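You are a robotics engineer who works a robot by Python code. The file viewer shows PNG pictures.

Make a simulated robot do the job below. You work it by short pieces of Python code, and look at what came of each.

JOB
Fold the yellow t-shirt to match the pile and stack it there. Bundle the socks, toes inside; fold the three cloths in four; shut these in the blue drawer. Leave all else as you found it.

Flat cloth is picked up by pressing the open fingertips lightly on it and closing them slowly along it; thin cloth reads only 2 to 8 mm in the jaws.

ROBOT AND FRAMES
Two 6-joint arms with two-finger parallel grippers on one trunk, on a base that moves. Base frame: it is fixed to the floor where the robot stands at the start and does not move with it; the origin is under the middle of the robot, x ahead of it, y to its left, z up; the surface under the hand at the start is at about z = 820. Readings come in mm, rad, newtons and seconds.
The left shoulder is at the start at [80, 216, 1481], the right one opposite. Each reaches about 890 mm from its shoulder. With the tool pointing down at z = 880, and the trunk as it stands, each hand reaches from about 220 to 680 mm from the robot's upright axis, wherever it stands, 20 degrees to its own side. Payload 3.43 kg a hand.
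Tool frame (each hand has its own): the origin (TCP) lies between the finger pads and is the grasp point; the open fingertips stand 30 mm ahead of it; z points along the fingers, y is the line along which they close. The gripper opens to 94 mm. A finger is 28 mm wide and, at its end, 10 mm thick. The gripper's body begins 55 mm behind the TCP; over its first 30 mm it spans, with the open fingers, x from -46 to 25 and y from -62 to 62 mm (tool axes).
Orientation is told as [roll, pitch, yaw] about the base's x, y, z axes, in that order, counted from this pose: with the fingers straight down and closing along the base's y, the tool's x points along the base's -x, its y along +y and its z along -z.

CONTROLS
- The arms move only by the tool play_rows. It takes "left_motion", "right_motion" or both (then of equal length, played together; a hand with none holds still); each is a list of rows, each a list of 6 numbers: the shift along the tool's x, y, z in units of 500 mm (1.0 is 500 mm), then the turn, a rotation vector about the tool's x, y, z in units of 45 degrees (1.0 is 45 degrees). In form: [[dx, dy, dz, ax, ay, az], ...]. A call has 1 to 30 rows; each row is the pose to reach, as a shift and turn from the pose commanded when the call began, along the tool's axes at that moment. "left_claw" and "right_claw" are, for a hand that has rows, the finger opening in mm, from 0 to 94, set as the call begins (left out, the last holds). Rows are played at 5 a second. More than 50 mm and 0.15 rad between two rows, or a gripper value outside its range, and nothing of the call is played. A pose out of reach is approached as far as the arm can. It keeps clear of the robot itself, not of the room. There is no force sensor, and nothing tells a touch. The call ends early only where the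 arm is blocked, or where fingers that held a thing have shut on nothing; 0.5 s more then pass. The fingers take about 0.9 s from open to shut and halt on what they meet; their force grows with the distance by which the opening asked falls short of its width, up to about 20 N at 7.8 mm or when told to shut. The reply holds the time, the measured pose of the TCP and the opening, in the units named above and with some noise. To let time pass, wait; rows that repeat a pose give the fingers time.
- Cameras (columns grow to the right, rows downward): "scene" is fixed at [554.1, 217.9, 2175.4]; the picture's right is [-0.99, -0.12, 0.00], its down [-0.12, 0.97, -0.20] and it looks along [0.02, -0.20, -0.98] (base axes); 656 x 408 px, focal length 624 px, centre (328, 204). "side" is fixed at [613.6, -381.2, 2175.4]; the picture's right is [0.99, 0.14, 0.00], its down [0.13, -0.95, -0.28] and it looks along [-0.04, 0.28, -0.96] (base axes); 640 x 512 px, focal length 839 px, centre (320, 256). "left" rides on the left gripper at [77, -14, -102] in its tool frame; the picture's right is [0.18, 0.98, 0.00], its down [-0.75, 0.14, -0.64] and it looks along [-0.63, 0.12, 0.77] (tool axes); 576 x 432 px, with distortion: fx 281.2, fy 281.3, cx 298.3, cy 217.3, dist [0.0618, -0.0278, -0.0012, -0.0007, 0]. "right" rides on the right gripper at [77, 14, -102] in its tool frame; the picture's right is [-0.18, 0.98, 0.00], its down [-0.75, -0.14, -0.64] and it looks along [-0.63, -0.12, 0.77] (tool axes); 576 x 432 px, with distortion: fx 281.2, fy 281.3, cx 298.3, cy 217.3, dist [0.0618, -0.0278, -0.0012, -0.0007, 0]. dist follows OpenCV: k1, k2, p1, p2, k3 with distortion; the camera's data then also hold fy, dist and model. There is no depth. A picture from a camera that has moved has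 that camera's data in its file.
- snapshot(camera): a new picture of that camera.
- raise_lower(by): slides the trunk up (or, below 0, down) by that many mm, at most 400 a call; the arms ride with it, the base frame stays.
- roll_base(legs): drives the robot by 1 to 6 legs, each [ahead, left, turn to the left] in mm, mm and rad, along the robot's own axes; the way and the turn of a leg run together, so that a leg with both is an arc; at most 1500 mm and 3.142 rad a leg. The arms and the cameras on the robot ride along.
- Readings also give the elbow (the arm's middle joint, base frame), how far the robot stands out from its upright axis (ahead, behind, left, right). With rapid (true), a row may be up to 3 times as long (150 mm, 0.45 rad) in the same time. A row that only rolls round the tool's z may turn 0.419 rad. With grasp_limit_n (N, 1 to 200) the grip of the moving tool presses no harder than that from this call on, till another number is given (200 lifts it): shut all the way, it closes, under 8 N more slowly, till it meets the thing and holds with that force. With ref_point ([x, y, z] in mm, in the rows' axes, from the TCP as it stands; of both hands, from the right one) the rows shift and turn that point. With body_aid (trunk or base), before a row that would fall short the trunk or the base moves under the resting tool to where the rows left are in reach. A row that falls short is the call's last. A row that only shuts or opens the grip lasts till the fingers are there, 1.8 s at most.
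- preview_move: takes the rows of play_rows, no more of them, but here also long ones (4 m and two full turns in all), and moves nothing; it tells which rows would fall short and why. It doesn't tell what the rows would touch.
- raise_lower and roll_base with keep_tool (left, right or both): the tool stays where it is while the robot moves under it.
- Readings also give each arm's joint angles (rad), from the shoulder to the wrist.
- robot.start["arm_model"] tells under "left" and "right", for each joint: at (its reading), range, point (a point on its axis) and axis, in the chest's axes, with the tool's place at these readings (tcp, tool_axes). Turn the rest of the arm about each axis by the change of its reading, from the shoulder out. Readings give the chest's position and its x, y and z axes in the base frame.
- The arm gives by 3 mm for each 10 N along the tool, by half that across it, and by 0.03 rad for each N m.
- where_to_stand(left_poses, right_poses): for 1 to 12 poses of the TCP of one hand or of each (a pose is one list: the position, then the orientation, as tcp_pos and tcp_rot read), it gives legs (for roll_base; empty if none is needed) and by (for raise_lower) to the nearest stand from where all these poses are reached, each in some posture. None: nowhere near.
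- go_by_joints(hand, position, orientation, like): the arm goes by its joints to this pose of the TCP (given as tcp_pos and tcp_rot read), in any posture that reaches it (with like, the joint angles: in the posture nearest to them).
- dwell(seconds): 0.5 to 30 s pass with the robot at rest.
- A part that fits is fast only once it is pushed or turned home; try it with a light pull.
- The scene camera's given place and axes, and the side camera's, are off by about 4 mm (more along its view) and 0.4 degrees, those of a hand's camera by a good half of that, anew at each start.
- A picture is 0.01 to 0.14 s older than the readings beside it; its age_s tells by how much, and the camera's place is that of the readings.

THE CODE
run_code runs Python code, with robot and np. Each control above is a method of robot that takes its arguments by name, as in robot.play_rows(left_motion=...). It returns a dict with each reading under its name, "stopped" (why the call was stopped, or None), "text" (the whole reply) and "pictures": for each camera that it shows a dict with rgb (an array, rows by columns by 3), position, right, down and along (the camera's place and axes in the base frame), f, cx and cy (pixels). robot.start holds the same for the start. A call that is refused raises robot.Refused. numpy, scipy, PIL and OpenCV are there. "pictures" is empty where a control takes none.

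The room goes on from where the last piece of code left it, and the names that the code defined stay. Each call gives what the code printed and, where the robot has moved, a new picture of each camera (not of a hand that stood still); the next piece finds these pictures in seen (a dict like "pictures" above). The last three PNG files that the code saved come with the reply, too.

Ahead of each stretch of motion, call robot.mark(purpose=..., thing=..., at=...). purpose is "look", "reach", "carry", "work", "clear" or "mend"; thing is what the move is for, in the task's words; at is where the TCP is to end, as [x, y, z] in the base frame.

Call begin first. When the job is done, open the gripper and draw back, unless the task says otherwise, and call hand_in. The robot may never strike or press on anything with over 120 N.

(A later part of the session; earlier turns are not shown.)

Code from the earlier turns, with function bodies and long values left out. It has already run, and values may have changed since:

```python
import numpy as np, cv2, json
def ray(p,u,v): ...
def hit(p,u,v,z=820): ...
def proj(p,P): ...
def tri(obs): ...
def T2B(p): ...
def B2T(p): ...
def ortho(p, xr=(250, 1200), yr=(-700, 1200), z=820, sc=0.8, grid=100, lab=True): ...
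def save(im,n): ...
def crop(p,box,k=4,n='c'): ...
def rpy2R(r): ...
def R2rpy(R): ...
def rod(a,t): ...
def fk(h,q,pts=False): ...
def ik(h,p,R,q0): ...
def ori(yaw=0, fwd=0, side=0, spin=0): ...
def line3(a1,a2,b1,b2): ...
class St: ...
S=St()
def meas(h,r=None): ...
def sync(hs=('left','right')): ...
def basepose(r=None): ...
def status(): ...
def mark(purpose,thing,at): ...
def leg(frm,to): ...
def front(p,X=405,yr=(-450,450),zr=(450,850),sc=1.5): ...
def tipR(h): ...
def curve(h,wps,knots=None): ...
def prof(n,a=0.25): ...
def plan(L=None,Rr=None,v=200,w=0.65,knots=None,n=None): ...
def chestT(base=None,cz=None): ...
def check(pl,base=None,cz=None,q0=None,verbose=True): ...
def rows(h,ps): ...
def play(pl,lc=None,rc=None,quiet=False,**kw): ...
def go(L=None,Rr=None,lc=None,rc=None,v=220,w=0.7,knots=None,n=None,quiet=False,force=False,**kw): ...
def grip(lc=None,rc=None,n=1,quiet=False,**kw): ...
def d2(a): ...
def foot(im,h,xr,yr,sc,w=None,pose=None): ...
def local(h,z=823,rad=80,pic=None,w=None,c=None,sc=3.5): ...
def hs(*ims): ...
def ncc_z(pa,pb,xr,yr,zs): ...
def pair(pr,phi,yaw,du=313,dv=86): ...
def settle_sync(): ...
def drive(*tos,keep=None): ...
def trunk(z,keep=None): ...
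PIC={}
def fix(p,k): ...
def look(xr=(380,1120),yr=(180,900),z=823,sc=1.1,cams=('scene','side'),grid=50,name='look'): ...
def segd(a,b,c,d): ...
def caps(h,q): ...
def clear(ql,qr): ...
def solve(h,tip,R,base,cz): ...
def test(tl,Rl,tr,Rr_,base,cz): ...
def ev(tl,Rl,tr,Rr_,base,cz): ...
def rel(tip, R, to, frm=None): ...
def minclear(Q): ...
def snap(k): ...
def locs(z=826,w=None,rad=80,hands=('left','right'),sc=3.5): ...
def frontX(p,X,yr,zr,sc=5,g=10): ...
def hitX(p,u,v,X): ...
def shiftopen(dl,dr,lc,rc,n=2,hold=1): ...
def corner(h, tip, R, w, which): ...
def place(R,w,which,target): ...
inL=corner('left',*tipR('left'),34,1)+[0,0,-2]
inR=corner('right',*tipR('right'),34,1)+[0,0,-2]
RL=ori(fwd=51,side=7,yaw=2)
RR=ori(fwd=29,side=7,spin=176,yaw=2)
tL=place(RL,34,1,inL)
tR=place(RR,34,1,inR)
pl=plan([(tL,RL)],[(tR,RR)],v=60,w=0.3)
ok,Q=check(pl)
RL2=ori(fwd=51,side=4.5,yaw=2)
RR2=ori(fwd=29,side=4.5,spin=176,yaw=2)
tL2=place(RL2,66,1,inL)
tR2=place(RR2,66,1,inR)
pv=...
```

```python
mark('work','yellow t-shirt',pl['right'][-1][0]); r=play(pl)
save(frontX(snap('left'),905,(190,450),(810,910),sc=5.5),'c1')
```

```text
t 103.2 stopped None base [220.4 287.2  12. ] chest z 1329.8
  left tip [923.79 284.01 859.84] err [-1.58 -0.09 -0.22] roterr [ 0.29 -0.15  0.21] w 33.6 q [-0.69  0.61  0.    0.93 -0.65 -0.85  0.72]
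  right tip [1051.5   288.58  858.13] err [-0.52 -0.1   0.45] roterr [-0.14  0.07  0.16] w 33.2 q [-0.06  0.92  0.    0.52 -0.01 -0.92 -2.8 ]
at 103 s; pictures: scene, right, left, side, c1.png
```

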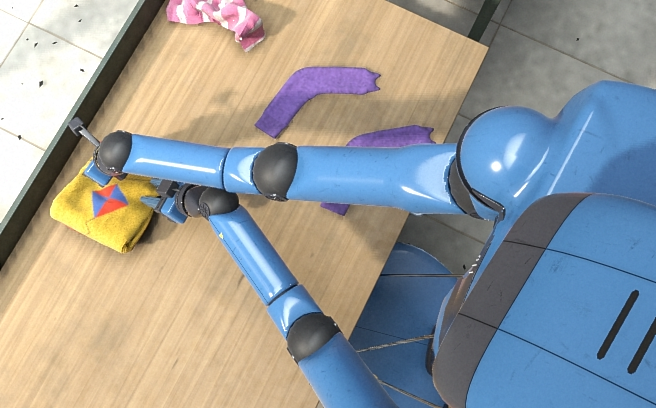

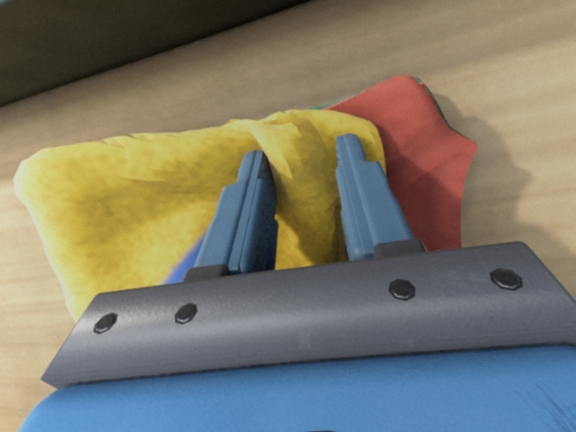

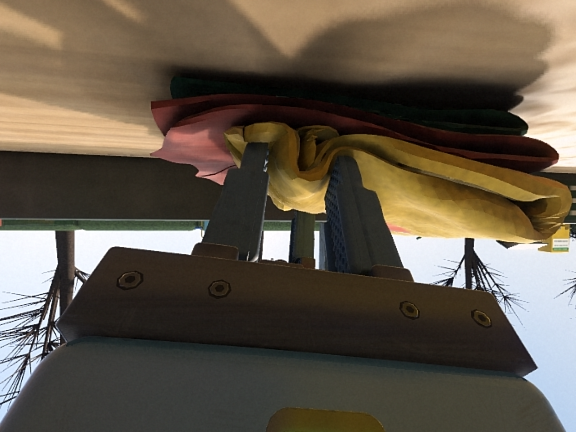

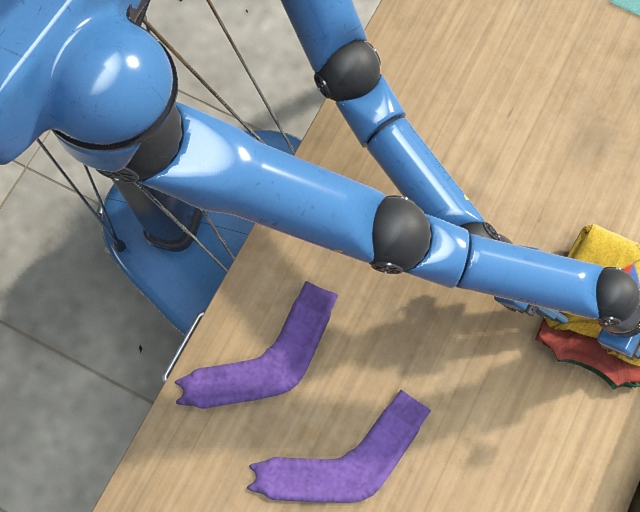

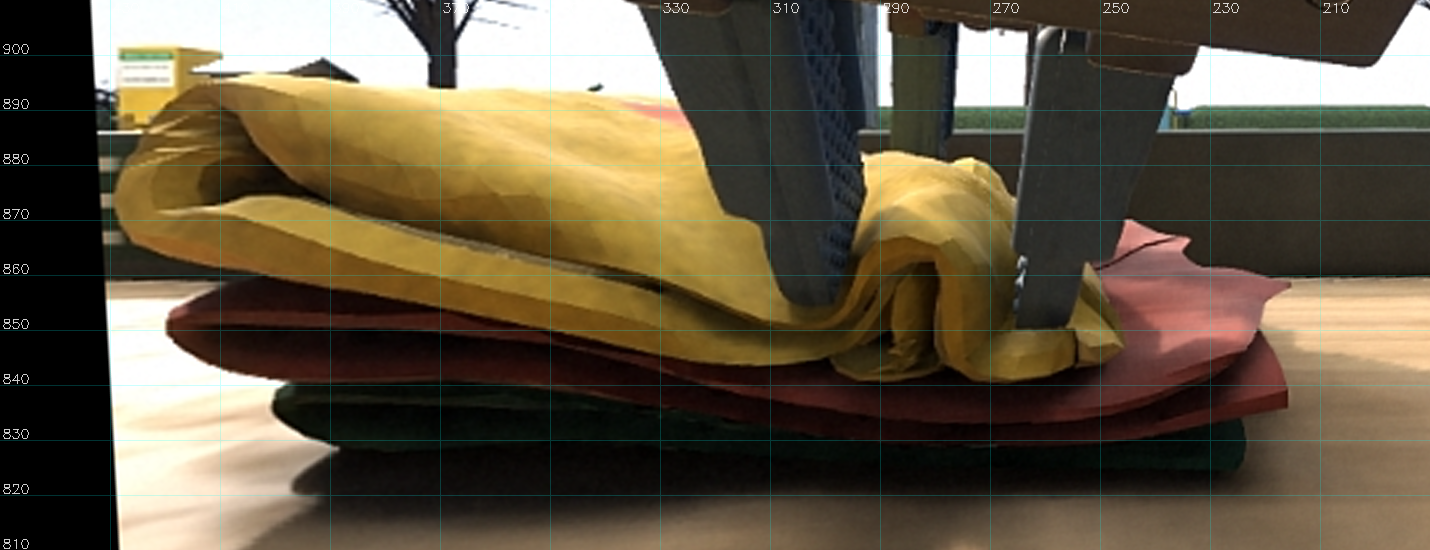

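```python
RL2=ori(fwd=51,side=5,yaw=2); RR2=ori(fwd=29,side=5,spin=176,yaw=2)
tL2=place(RL2,54,1,inL); tR2=place(RR2,54,1,inR)
pl=plan([(tL2,RL2)],[(tR2,RR2)],n=2); pl={h:[S.cmd[h]]+pl[h] for h in pl}
r=play(pl,54,54)
save(frontX(snap('left'),905,(190,450),(810,910),sc=5.5),'c1')
```

```text
t 105.0 stopped None base [220.3 287.3  12.1] chest z 1329.8
  left tip [924.77 274.44 859.4 ] err [-0.87 -0.06 -0.52] roterr [0.25 0.01 0.37] w 53.6 q [-0.7   0.62  0.    0.9  -0.64 -0.84  0.75]
  right tip [1051.39  279.44  857.56] err [-0.41  0.56  0.24] roterr [-0.08 -0.01  0.05] w 54.4 q [-0.06  0.91  0.    0.54 -0.05 -0.94 -2.8 ]
at 105 s; pictures: scene, right, left, side, c1.png
```

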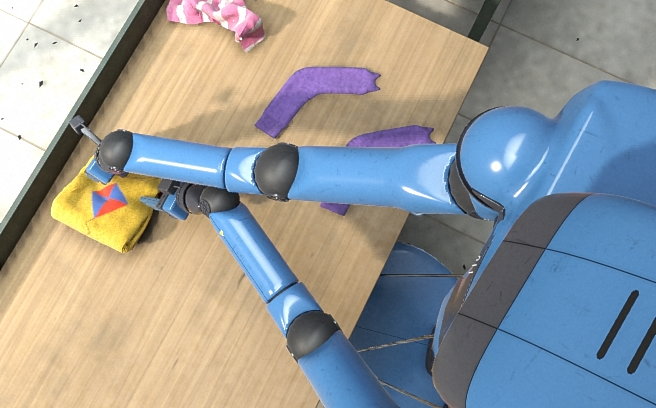

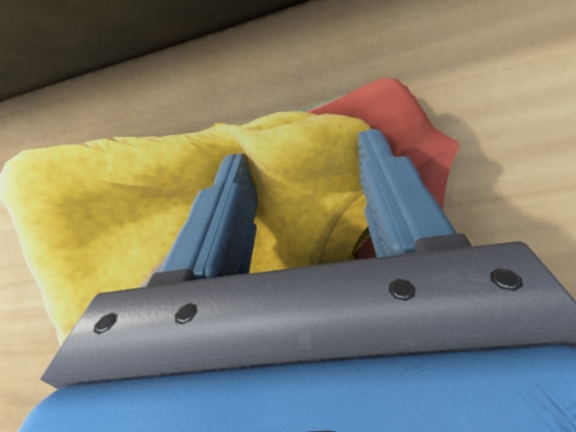

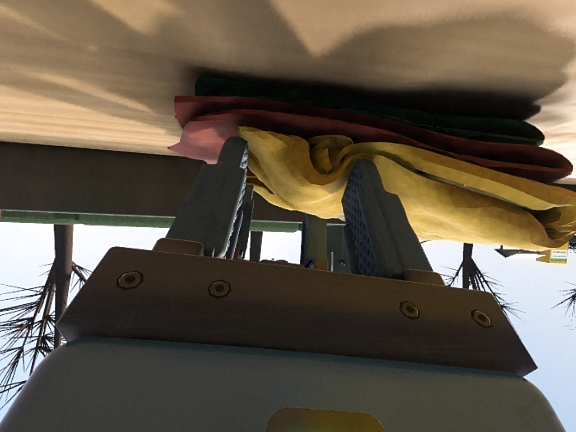

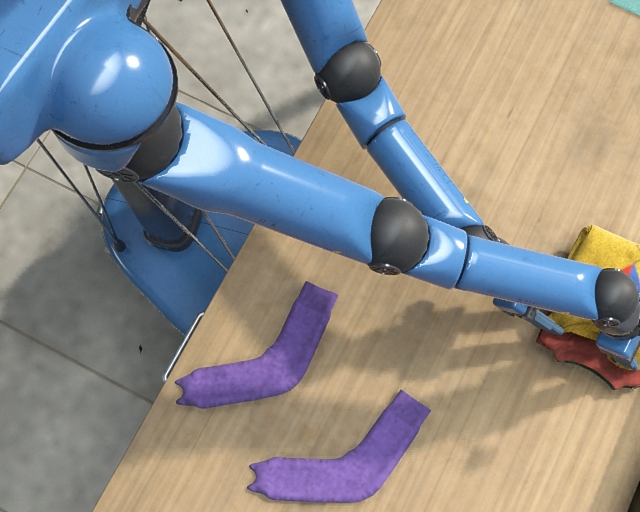

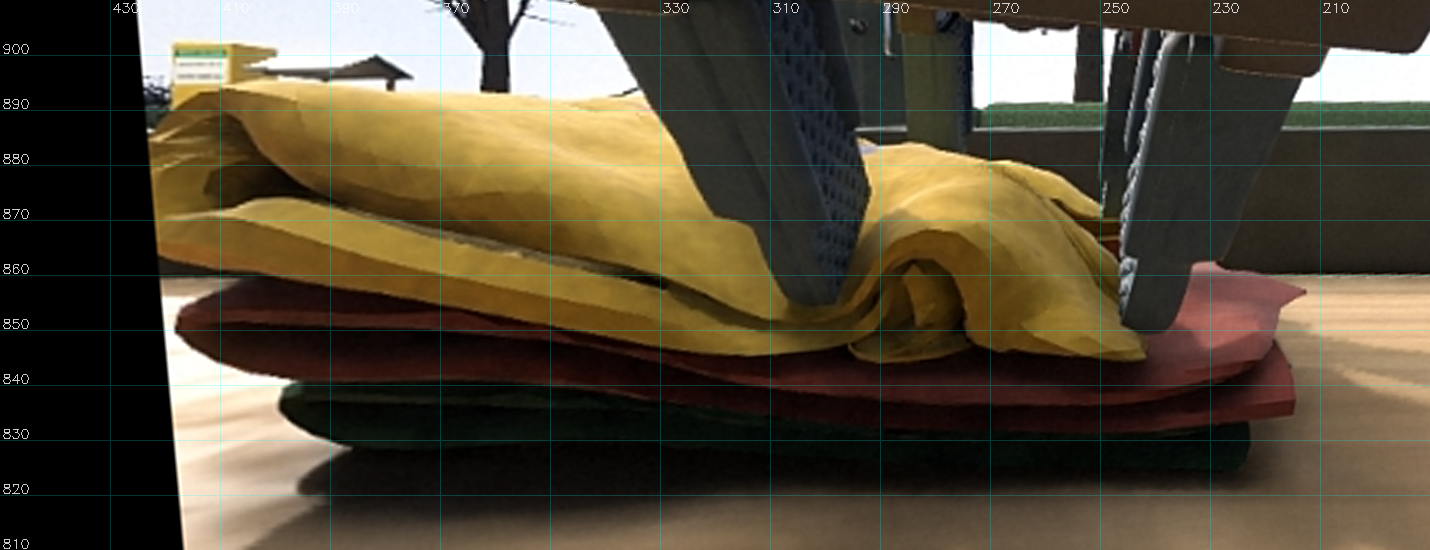

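```python
Lw=[([912,276,895],ori(fwd=51,side=2)),([840,330,930],ori(fwd=50,side=-5)),([760,430,945],ori(fwd=48,side=-8))]
Rw=[([1046,276,892],ori(fwd=30,side=6,spin=175)),([1020,240,915],ori(fwd=26,side=14,spin=168)),([995,205,920],ori(fwd=20,side=25,spin=160))]
pl=plan(Lw,Rw,v=180,knots=[0,45,140,260]); ok,Q=check(pl); print(minclear(Q))
mark('clear','yellow t-shirt',pl['right'][-1][0])
if ok: r=play(pl); look(xr=(850,1150),yr=(180,480),sc=2.5,z=868)
```

```text
left n 11 maxerr 0.0 bad [] 
   qmin [-0.69  0.03  0.    0.99 -0.59 -1.27  0.24] qmax [-0.4   0.59  0.    2.09 -0.05 -0.87  0.69] maxstep 0.17
right n 11 maxerr 0.0 bad [] 
   qmin [-0.06  0.68  0.    0.66 -0.05 -1.46 -2.79] qmax [ 0.18  0.87  0.    1.17  0.4  -1.01 -2.65] maxstep 0.13
(1, (np.float64(-1.69089078031665), 'wrist', 'fore'))
t 106.8 stopped None base [220.3 287.1  12. ] chest z 1329.7
  left tip [918.75 275.13 879.69] err [ 157.81 -159.24  -66.28] roterr [11.5  -2.73  1.15] w 53.6 q [-0.69  0.57  0.    1.06 -0.54 -0.9   0.65]
  right tip [1047.06  276.34  883.74] err [ 47.53  80.57 -35.85] roterr [-25.65 -13.11  11.57] w 54.4 q [-0.06  0.83  0.    0.77 -0.05 -1.08 -2.77]
at 107 s; pictures: scene, right, left, side, look.png
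```

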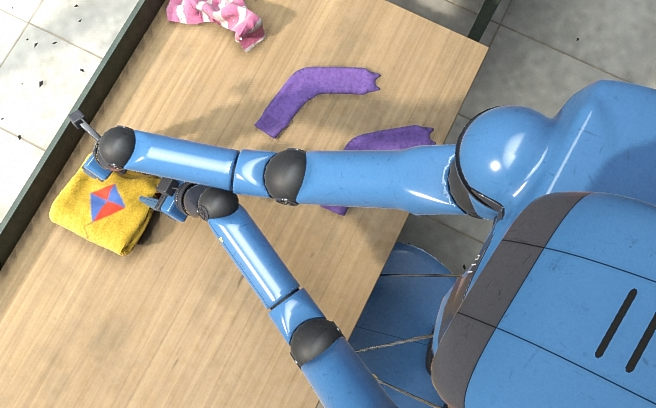

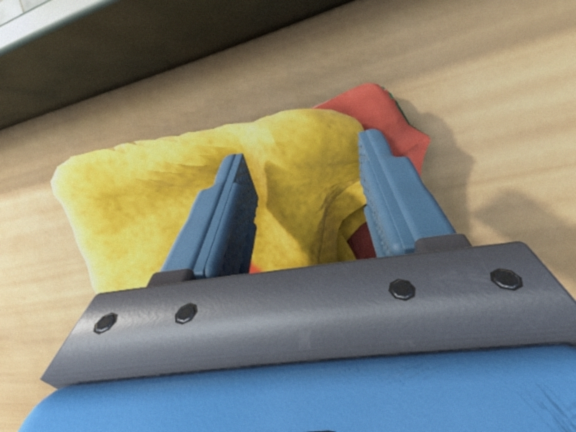

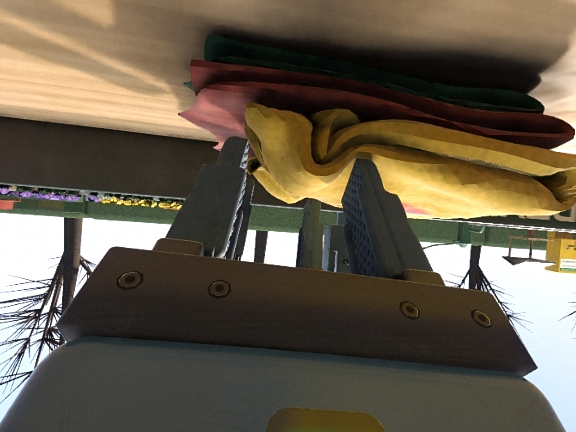

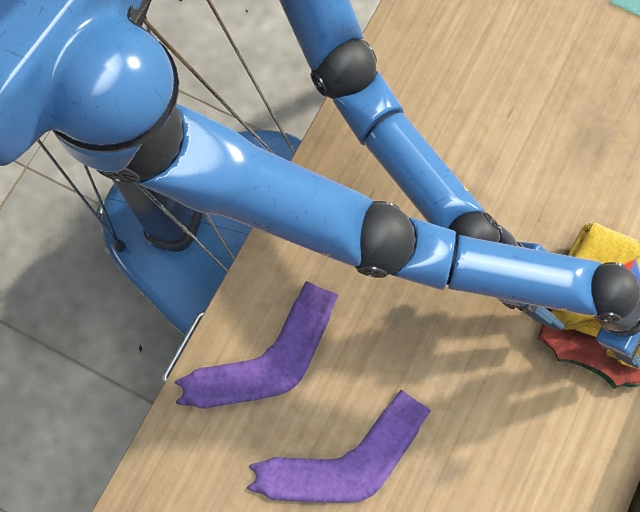

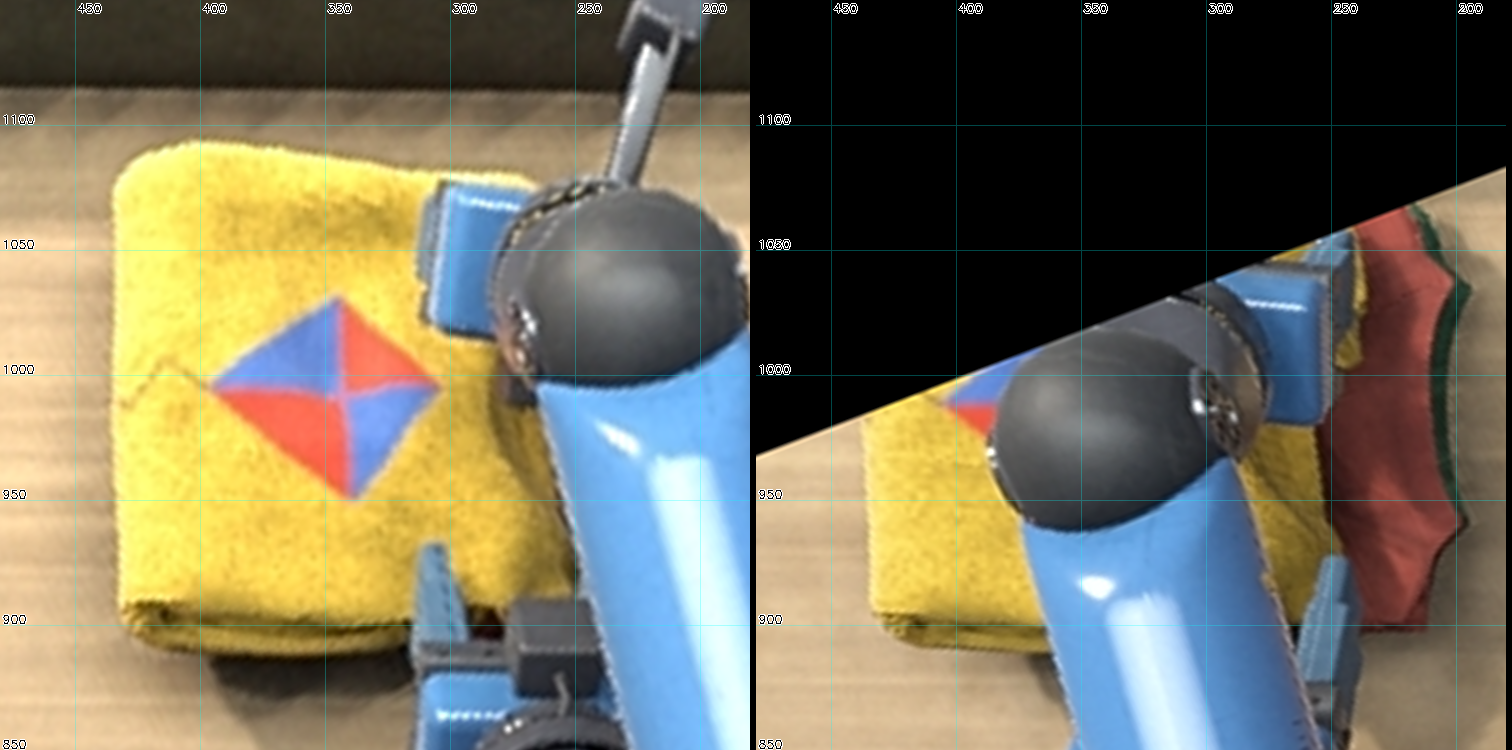

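```python
print(S.log[-1][:700]); sync()
def play(pl,lc=None,rc=None,quiet=False,**kw):
    N=len(next(iter(pl.values())))
    chunks=int(np.ceil(N/30)); step=int(np.ceil(N/chunks))
    for i in range(0,N,step):
        a=dict(kw)
        for h,ps in pl.items(): a[h+'_motion']=rows(h,ps[i:i+step])
        if lc is not None and i==0: a['left_claw']=float(lc)
        if rc is not None and i==0: a['right_claw']=float(rc)
        S.r=robot.play_rows(**a); S.log.append(S.r['text'])
        for h,ps in pl.items(): S.cmd[h]=ps[i:i+step][-1]
        if S.r['stopped'] or any(np.linalg.norm(meas(h)[0]-S.cmd[h][0])>9 for h in pl):
            print('SHORT',S.r['text'][:900]); status(); sync(list(pl)); raise Exception('move ended short')
    if not quiet: status()
    return S.r
def prev(pl):
    N=len(next(iter(pl.values()))); idx=np.unique(np.round(np.linspace(0,N-1,min(N,30))).astype(int))
    t=robot.preview_move(**{h+'_motion':rows(h,[ps[i] for i in idx]) for h,ps in pl.items()})['text']
    if 'every row' not in t: print(t)
    return 'every row' in t
def go(L=None,Rr=None,lc=None,rc=None,v=220,w=0.7,knots=None,n=None,quiet=False,**kw):
    pl=plan(L,Rr,v,w,knots,n)
    if not prev(pl):
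        check(pl); raise Exception('not reachable')
    return play(pl,lc,rc,quiet,**kw)
Lw=[([885,300,897],ori(fwd=52,side=-4)),([825,360,925],ori(fwd=50,side=-9)),([760,440,945],ori(fwd=48,side=-10))]
Rw=[([1046,270,900],ori(fwd=28,side=8,spin=174)),([1025,238,918],ori(fwd=25,side=15,spin=168)),([995,200,922],ori(fwd=20,side=25,spin=160))]
r=go(Lw,Rw,v=180,knots=[0,45,135,240]); look(xr=(850,1150),yr=(180,480),sc=2.5,z=868)
```

```text
clock: 106.8
left_tcp_pos: [935.6, -37.8, 898.6]
left_tcp_rot: [0.096, -0.885, -0.393]
left_grip_width: 53.6
left_joint angles: [-0.689, 0.572, 0.0, 1.061, -0.543, -0.899, 0.648]
left_elbow: [563.0, 237.1, 1045.0]
left hand out of reach, approached as far as the arm can: row 2 (row 2: the arm would meet the other arm; short by 6.0 mm and 0.017 rad)
right_tcp_pos: [1064.7, -82.9, 909.7]
right_tcp_rot: [-0.157, 0.503, 2.667]
right_grip_width: 54.4
right_joint angles: [-0.058, 0.833, 0.0, 0.773, -0.049, -1.082, -2.765]
right_elbow: [645.0, -45.0, 1114.0]
left joints allow a turn about the tool's z of: [3.142, -2.269]
right joints allow a turn about the tool's z of: [5.76, -0.175]
trunk travel l
t 109.5 stopped None base [220.3 287.3  12.1] chest z 1329.8
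  left tip [759.07 439.64 945.11] err [-0.99 -0.28  0.03] roterr [-0.06 -0.18 -0.14] w 53.6 q [-0.35  0.02  0.    2.09  0.01 -1.25  0.22]
  right tip [995.86 200.59 922.51] err [0.86 0.68 0.55] roterr [-0.13  0.08 -0.15] w 54.4 q [ 0.18  0.69  0.    1.16  0.4  -1.46 -2.65]
at 109 s; pictures: scene, right, left, side, look.png
```

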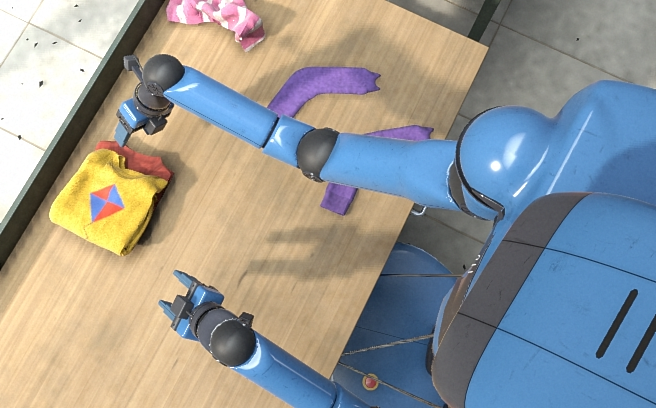

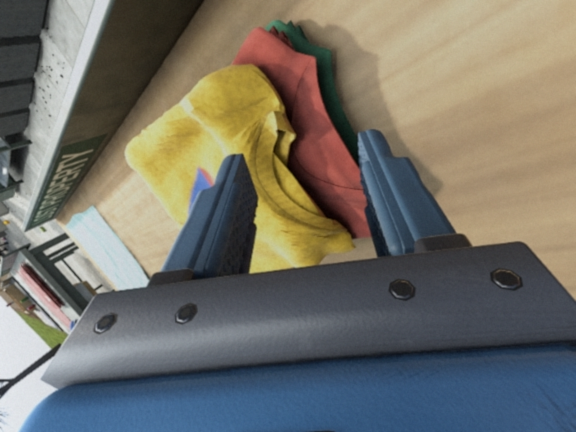

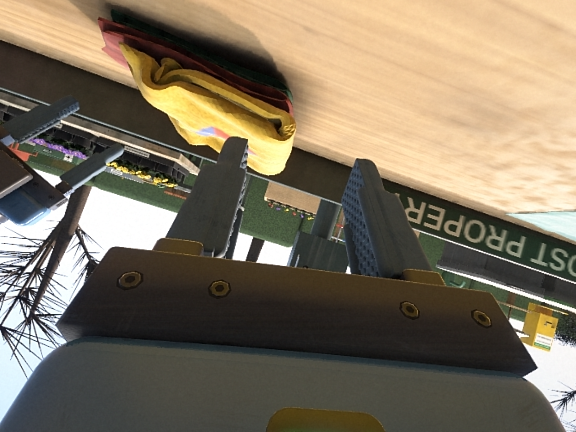

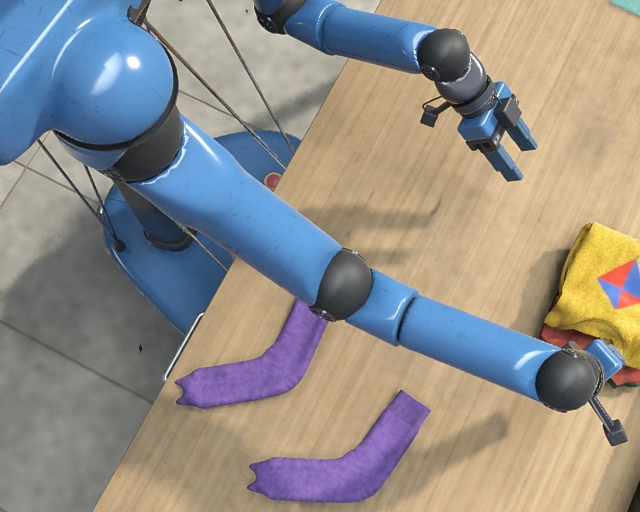

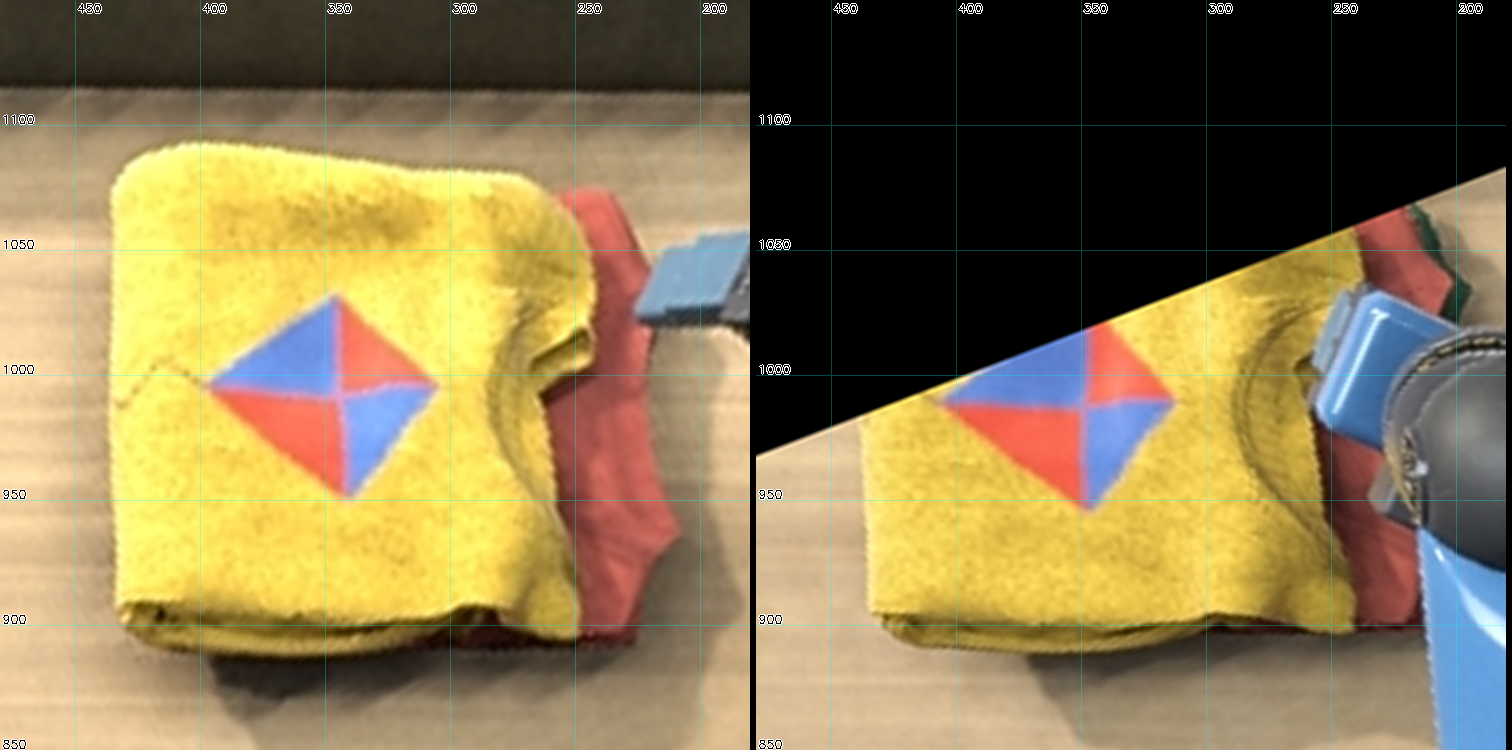

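```python
crop(snap('right'),(140,10,400,280),5,'c2'); save(frontX(snap('left'),905,(190,450),(810,910),sc=5.5),'c1'); print(B2T(PIC['right']['position']))
```

```text
[1013.48  104.01 1038.9 ]
at 109 s; pictures: c2.png, c1.png
```

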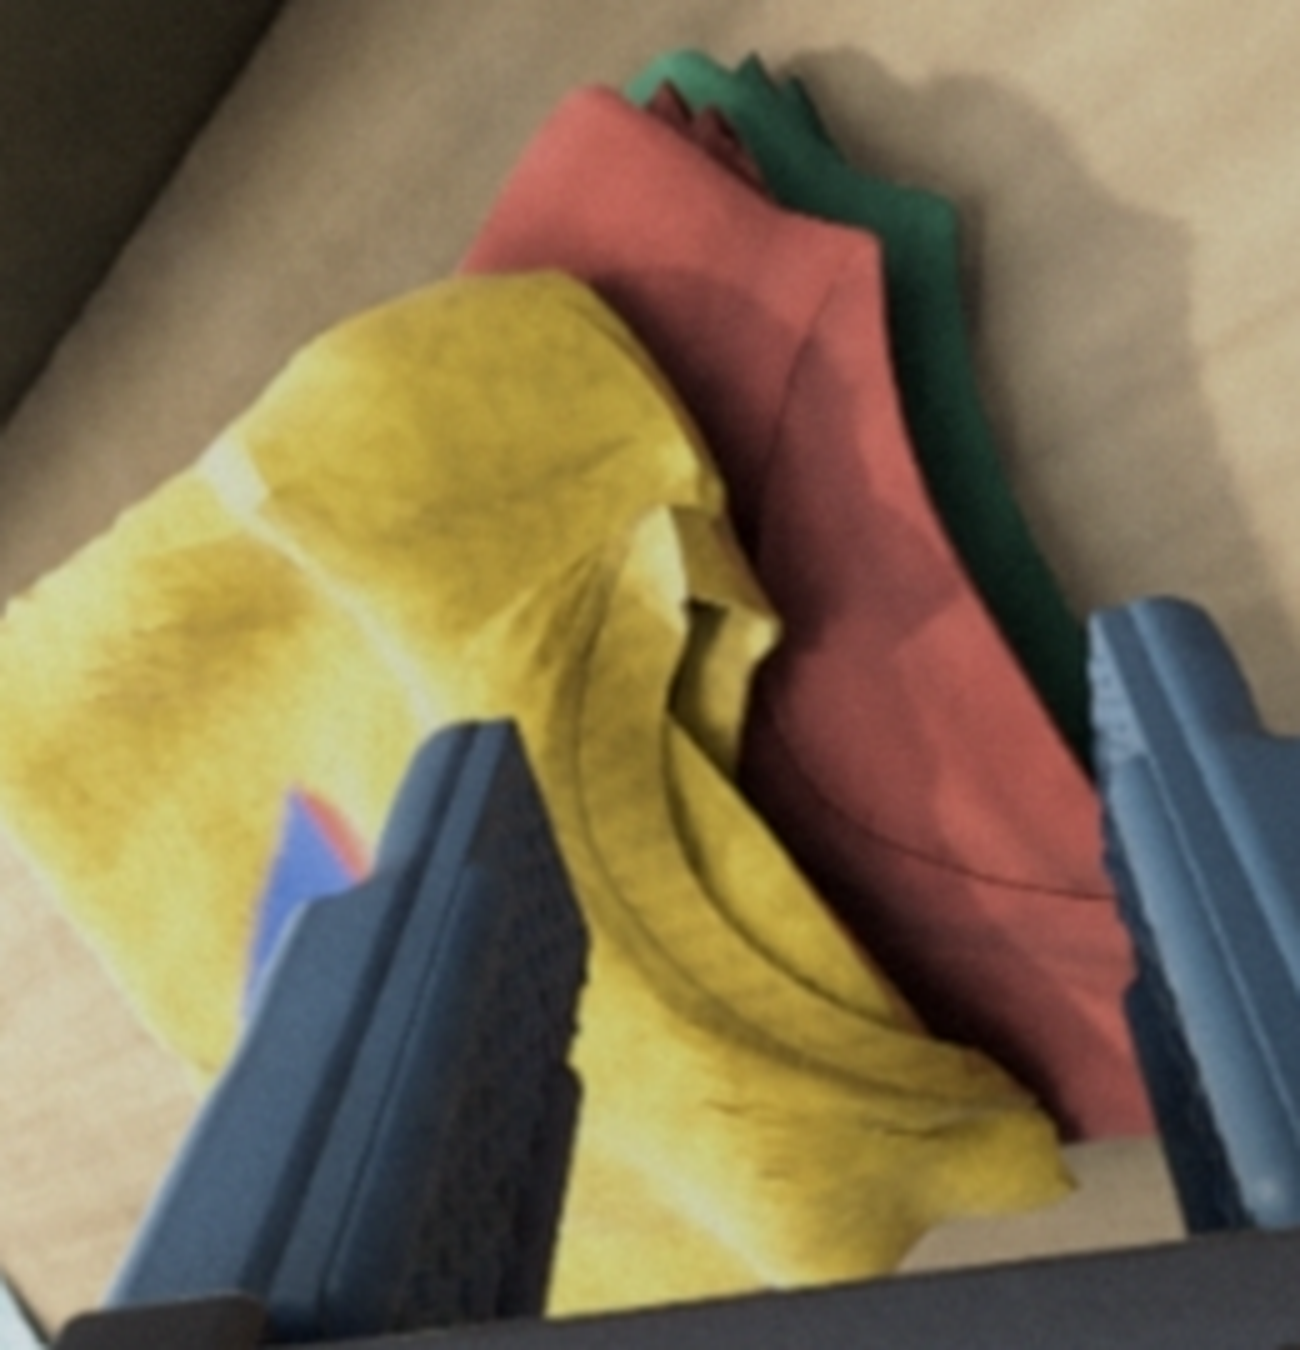

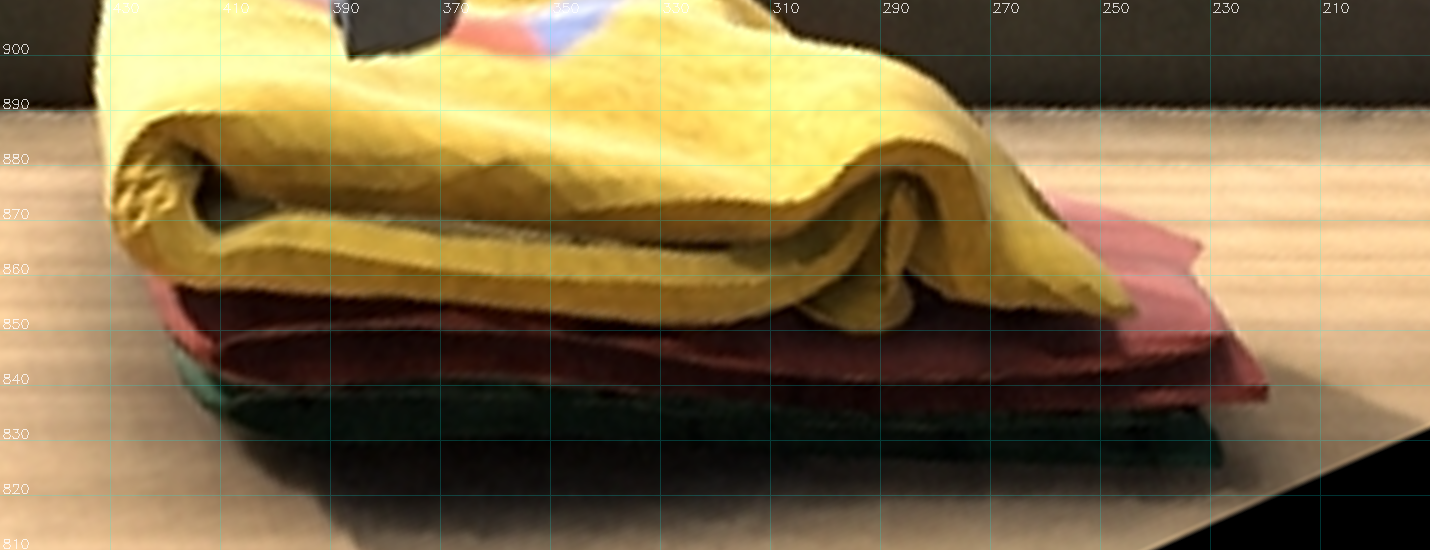

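```python
def opx(p,X,Y,z): return tuple(proj(p,T2B([X,Y,z])))
def triT(obs):
    X,res=tri(obs); return B2T(X),np.round(res,1)
psc=snap('scene'); pr_=PIC['right']
def c2px(x,y): return (140+x/5-.4,10+y/5-.4)
print('back tip',triT([(psc,*opx(psc,1005,243,868)),(pr_,*c2px(778,630))]))
print('front tip',triT([(psc,*opx(psc,1018,248,868)),(pr_,*c2px(675,508))]))
print('shoulder',triT([(psc,*opx(psc,1033,242,868)),(pr_,*c2px(700,450))]))
print('near corner',triT([(psc,*opx(psc,895,249,868)),(pr_,*c2px(1075,1187))]))
print('red tip',triT([(psc,*opx(psc,936,209,868)),(PIC['side'],*opx(PIC['side'],941,195,868))]))
print('neck mid',triT([(psc,*opx(psc,995,272,868)),(pr_,*c2px(668,770))]))
save(hs(ortho(psc,(880,1100),(190,330),862,4,10),ortho(pr_,(880,1100),(190,330),862,4,10)),'c1')
```

```text
back tip (array([1010.64,  242.23,  856.64]), array([0.9, 0.9]))
front tip (array([1029.76,  248.22,  854.04]), array([5.5, 5.5]))
shoulder (array([1038.96,  240.85,  855.41]), array([0.4, 0.4]))
near corner (array([900.81, 247.19, 850.49]), array([0.2, 0.2]))
red tip (array([947.69, 204.43, 834.71]), array([0.8, 0.8]))
neck mid (array([999.07, 272.16, 861.86]), array([1.6, 1.6]))
at 109 s; pictures: c1.png
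```

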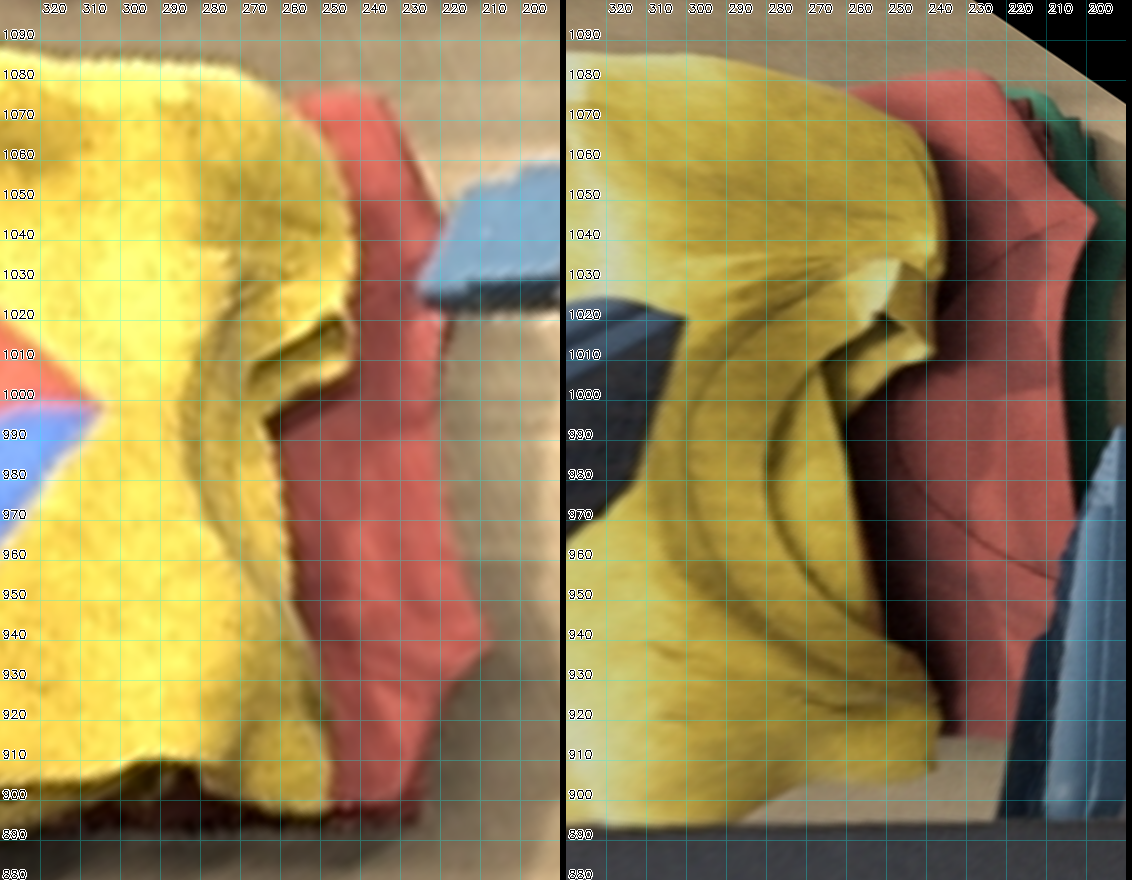

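```python
RC=ori(yaw=-38,side=62,spin=180); hd=np.array([np.sin(np.radians(38)),np.cos(np.radians(38)),0])
tgt=np.array([1029,255,862.]); pre=tgt-27*hd+[0,0,2]
pl=plan(None,[(pre-35*RC[:,2]+[0,0,6],ori(yaw=-32,side=56,spin=178)),(pre,RC)],v=120,w=0.6); ok,Q=check(pl)
print(check({'right':[(tgt-30*RC[:,2],RC),(np.array([1040,228,895.])-30*RC[:,2],RC)]},q0={'right':Q['right'][-1]})[0], prev(pl))
p,R,o=fk('right',Q['right'][-1],True); print('elbow z',o[3][2]+1330,'wrist z',o[5][2]+1330)
```

```text
right n 7 maxerr 0.0 bad [] 
   qmin [ 0.2   0.57  0.    0.87  0.45 -1.44 -2.94] qmax [ 0.3   0.66  0.    1.17  1.06 -0.97 -2.66] maxstep 0.14
right n 2 maxerr 0.0 bad [] 
   qmin [ 0.21  0.67  0.    0.72  1.04 -0.99 -2.99] qmax [ 0.26  0.68  0.    0.8   1.09 -0.9  -2.92] maxstep 0.09
True True
elbow z 1048.4072848090211 wrist z 974.5291815318792
at 109 s; pictures: scene, side
```

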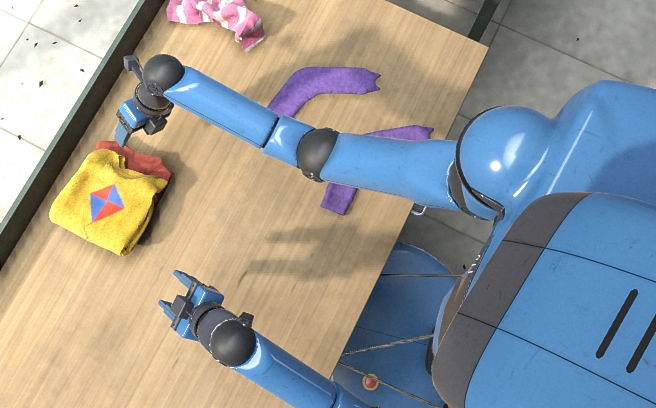

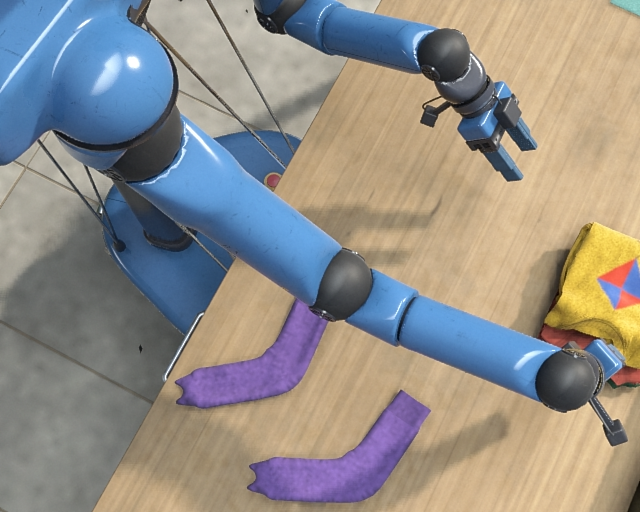

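```python
mark('mend','yellow t-shirt',pl['right'][-1][0]); r=play(pl,rc=32)
crop(snap('right'),(140,40,440,280),4,'c2'); save(frontX(snap('left'),1010,(190,450),(810,910),sc=5.5),'c1')
```

```text
t 111.5 stopped None base [220.3 287.1  12. ] chest z 1329.8
  left tip [759.18 438.89 945.34] err [-0.91 -1.1   0.23] roterr [ 0.04 -0.28 -0.05] w 53.6 q [-0.35  0.02  0.    2.09  0.01 -1.25  0.22]
  right tip [1012.45  232.96  864.78] err [ 0.09 -0.68  0.92] roterr [-0.09  0.36 -0.2 ] w 32.0 q [ 0.25  0.59  0.    0.86  1.05 -0.97 -2.93]
at 112 s; pictures: scene, right, side, c2.png, c1.png
```

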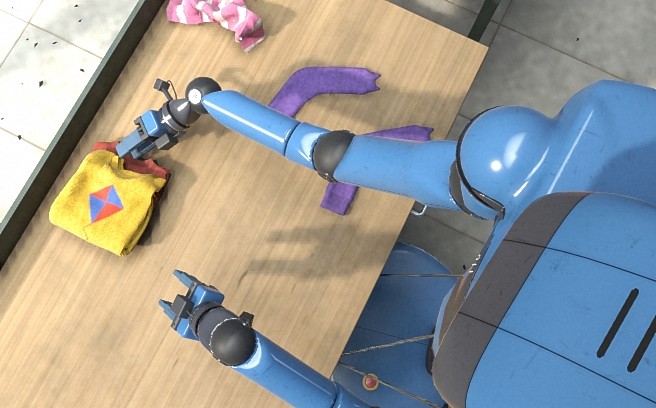

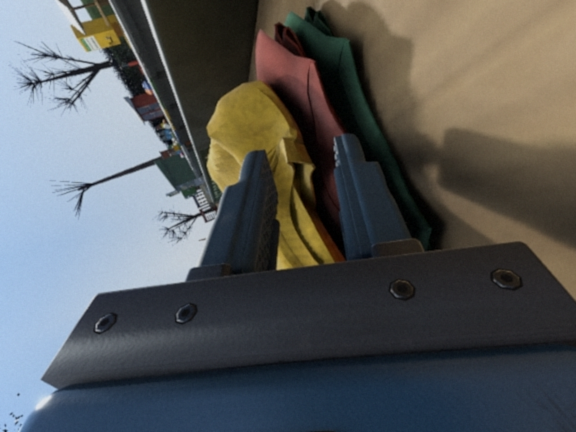

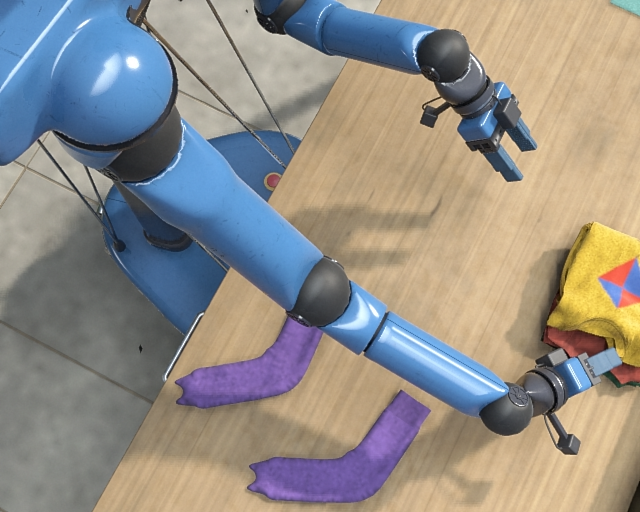

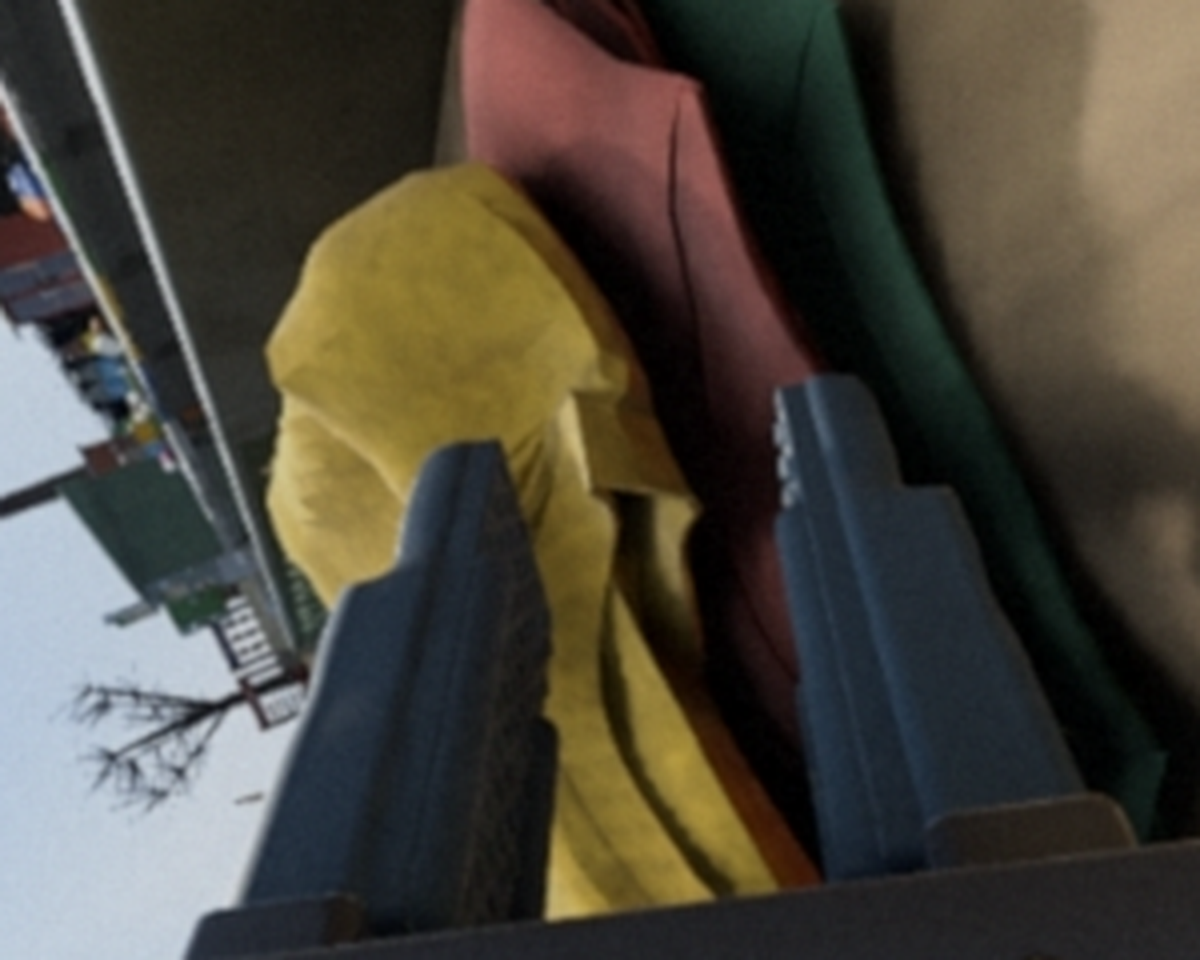

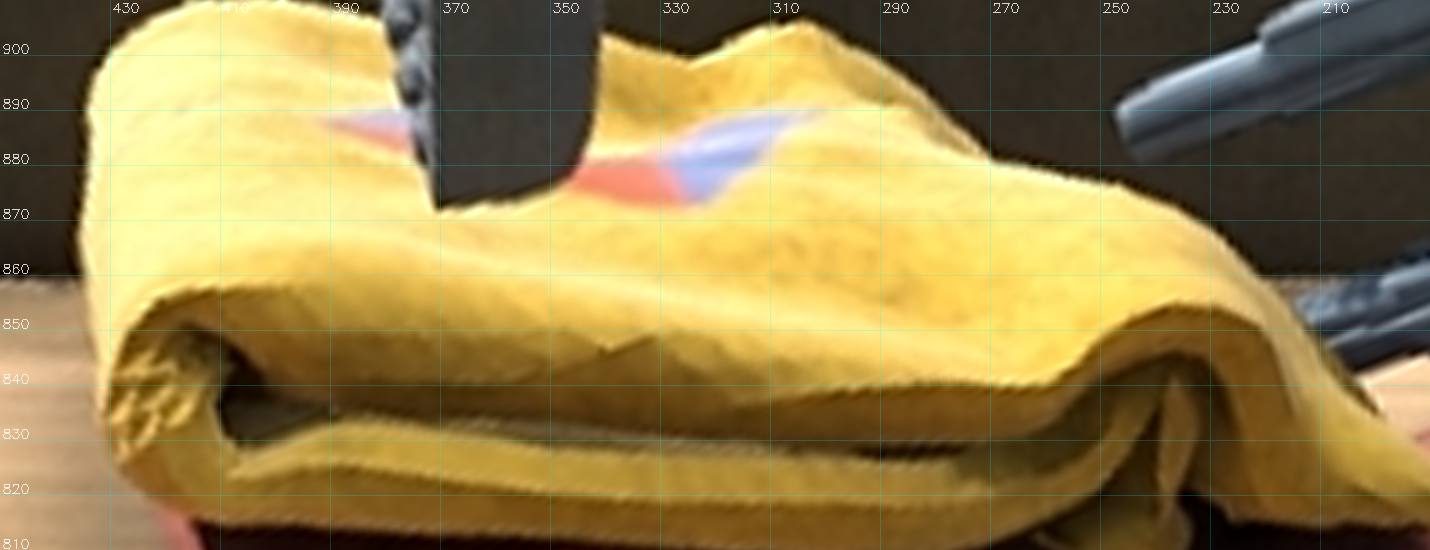

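```python
mark('mend','yellow t-shirt',tgt-30*RC[:,2])
r=go(None,[(tgt+[1,1,0],RC)],v=60,quiet=True); crop(snap('right'),(140,40,440,280),3,'c1')
r=grip(None,0,grasp_limit_n=7.8); crop(snap('right'),(140,40,440,280),3,'c2')
```

```text
t 114.9 stopped None base [220.3 287.3  12.1] chest z 1329.7
  left tip [760.   439.64 945.34] err [-0.1  -0.4   0.23] roterr [ 0.04 -0.28  0.06] w 53.6 q [-0.35  0.02  0.    2.09  0.01 -1.25  0.22]
  right tip [1030.18  256.33  862.01] err [0.27 0.33 0.12] roterr [-0.11  0.23  0.09] w 0.0 q [ 0.21  0.68  0.    0.69  1.1  -0.9  -3.  ]
at 115 s; pictures: scene, right, side, c1.png, c2.png
```

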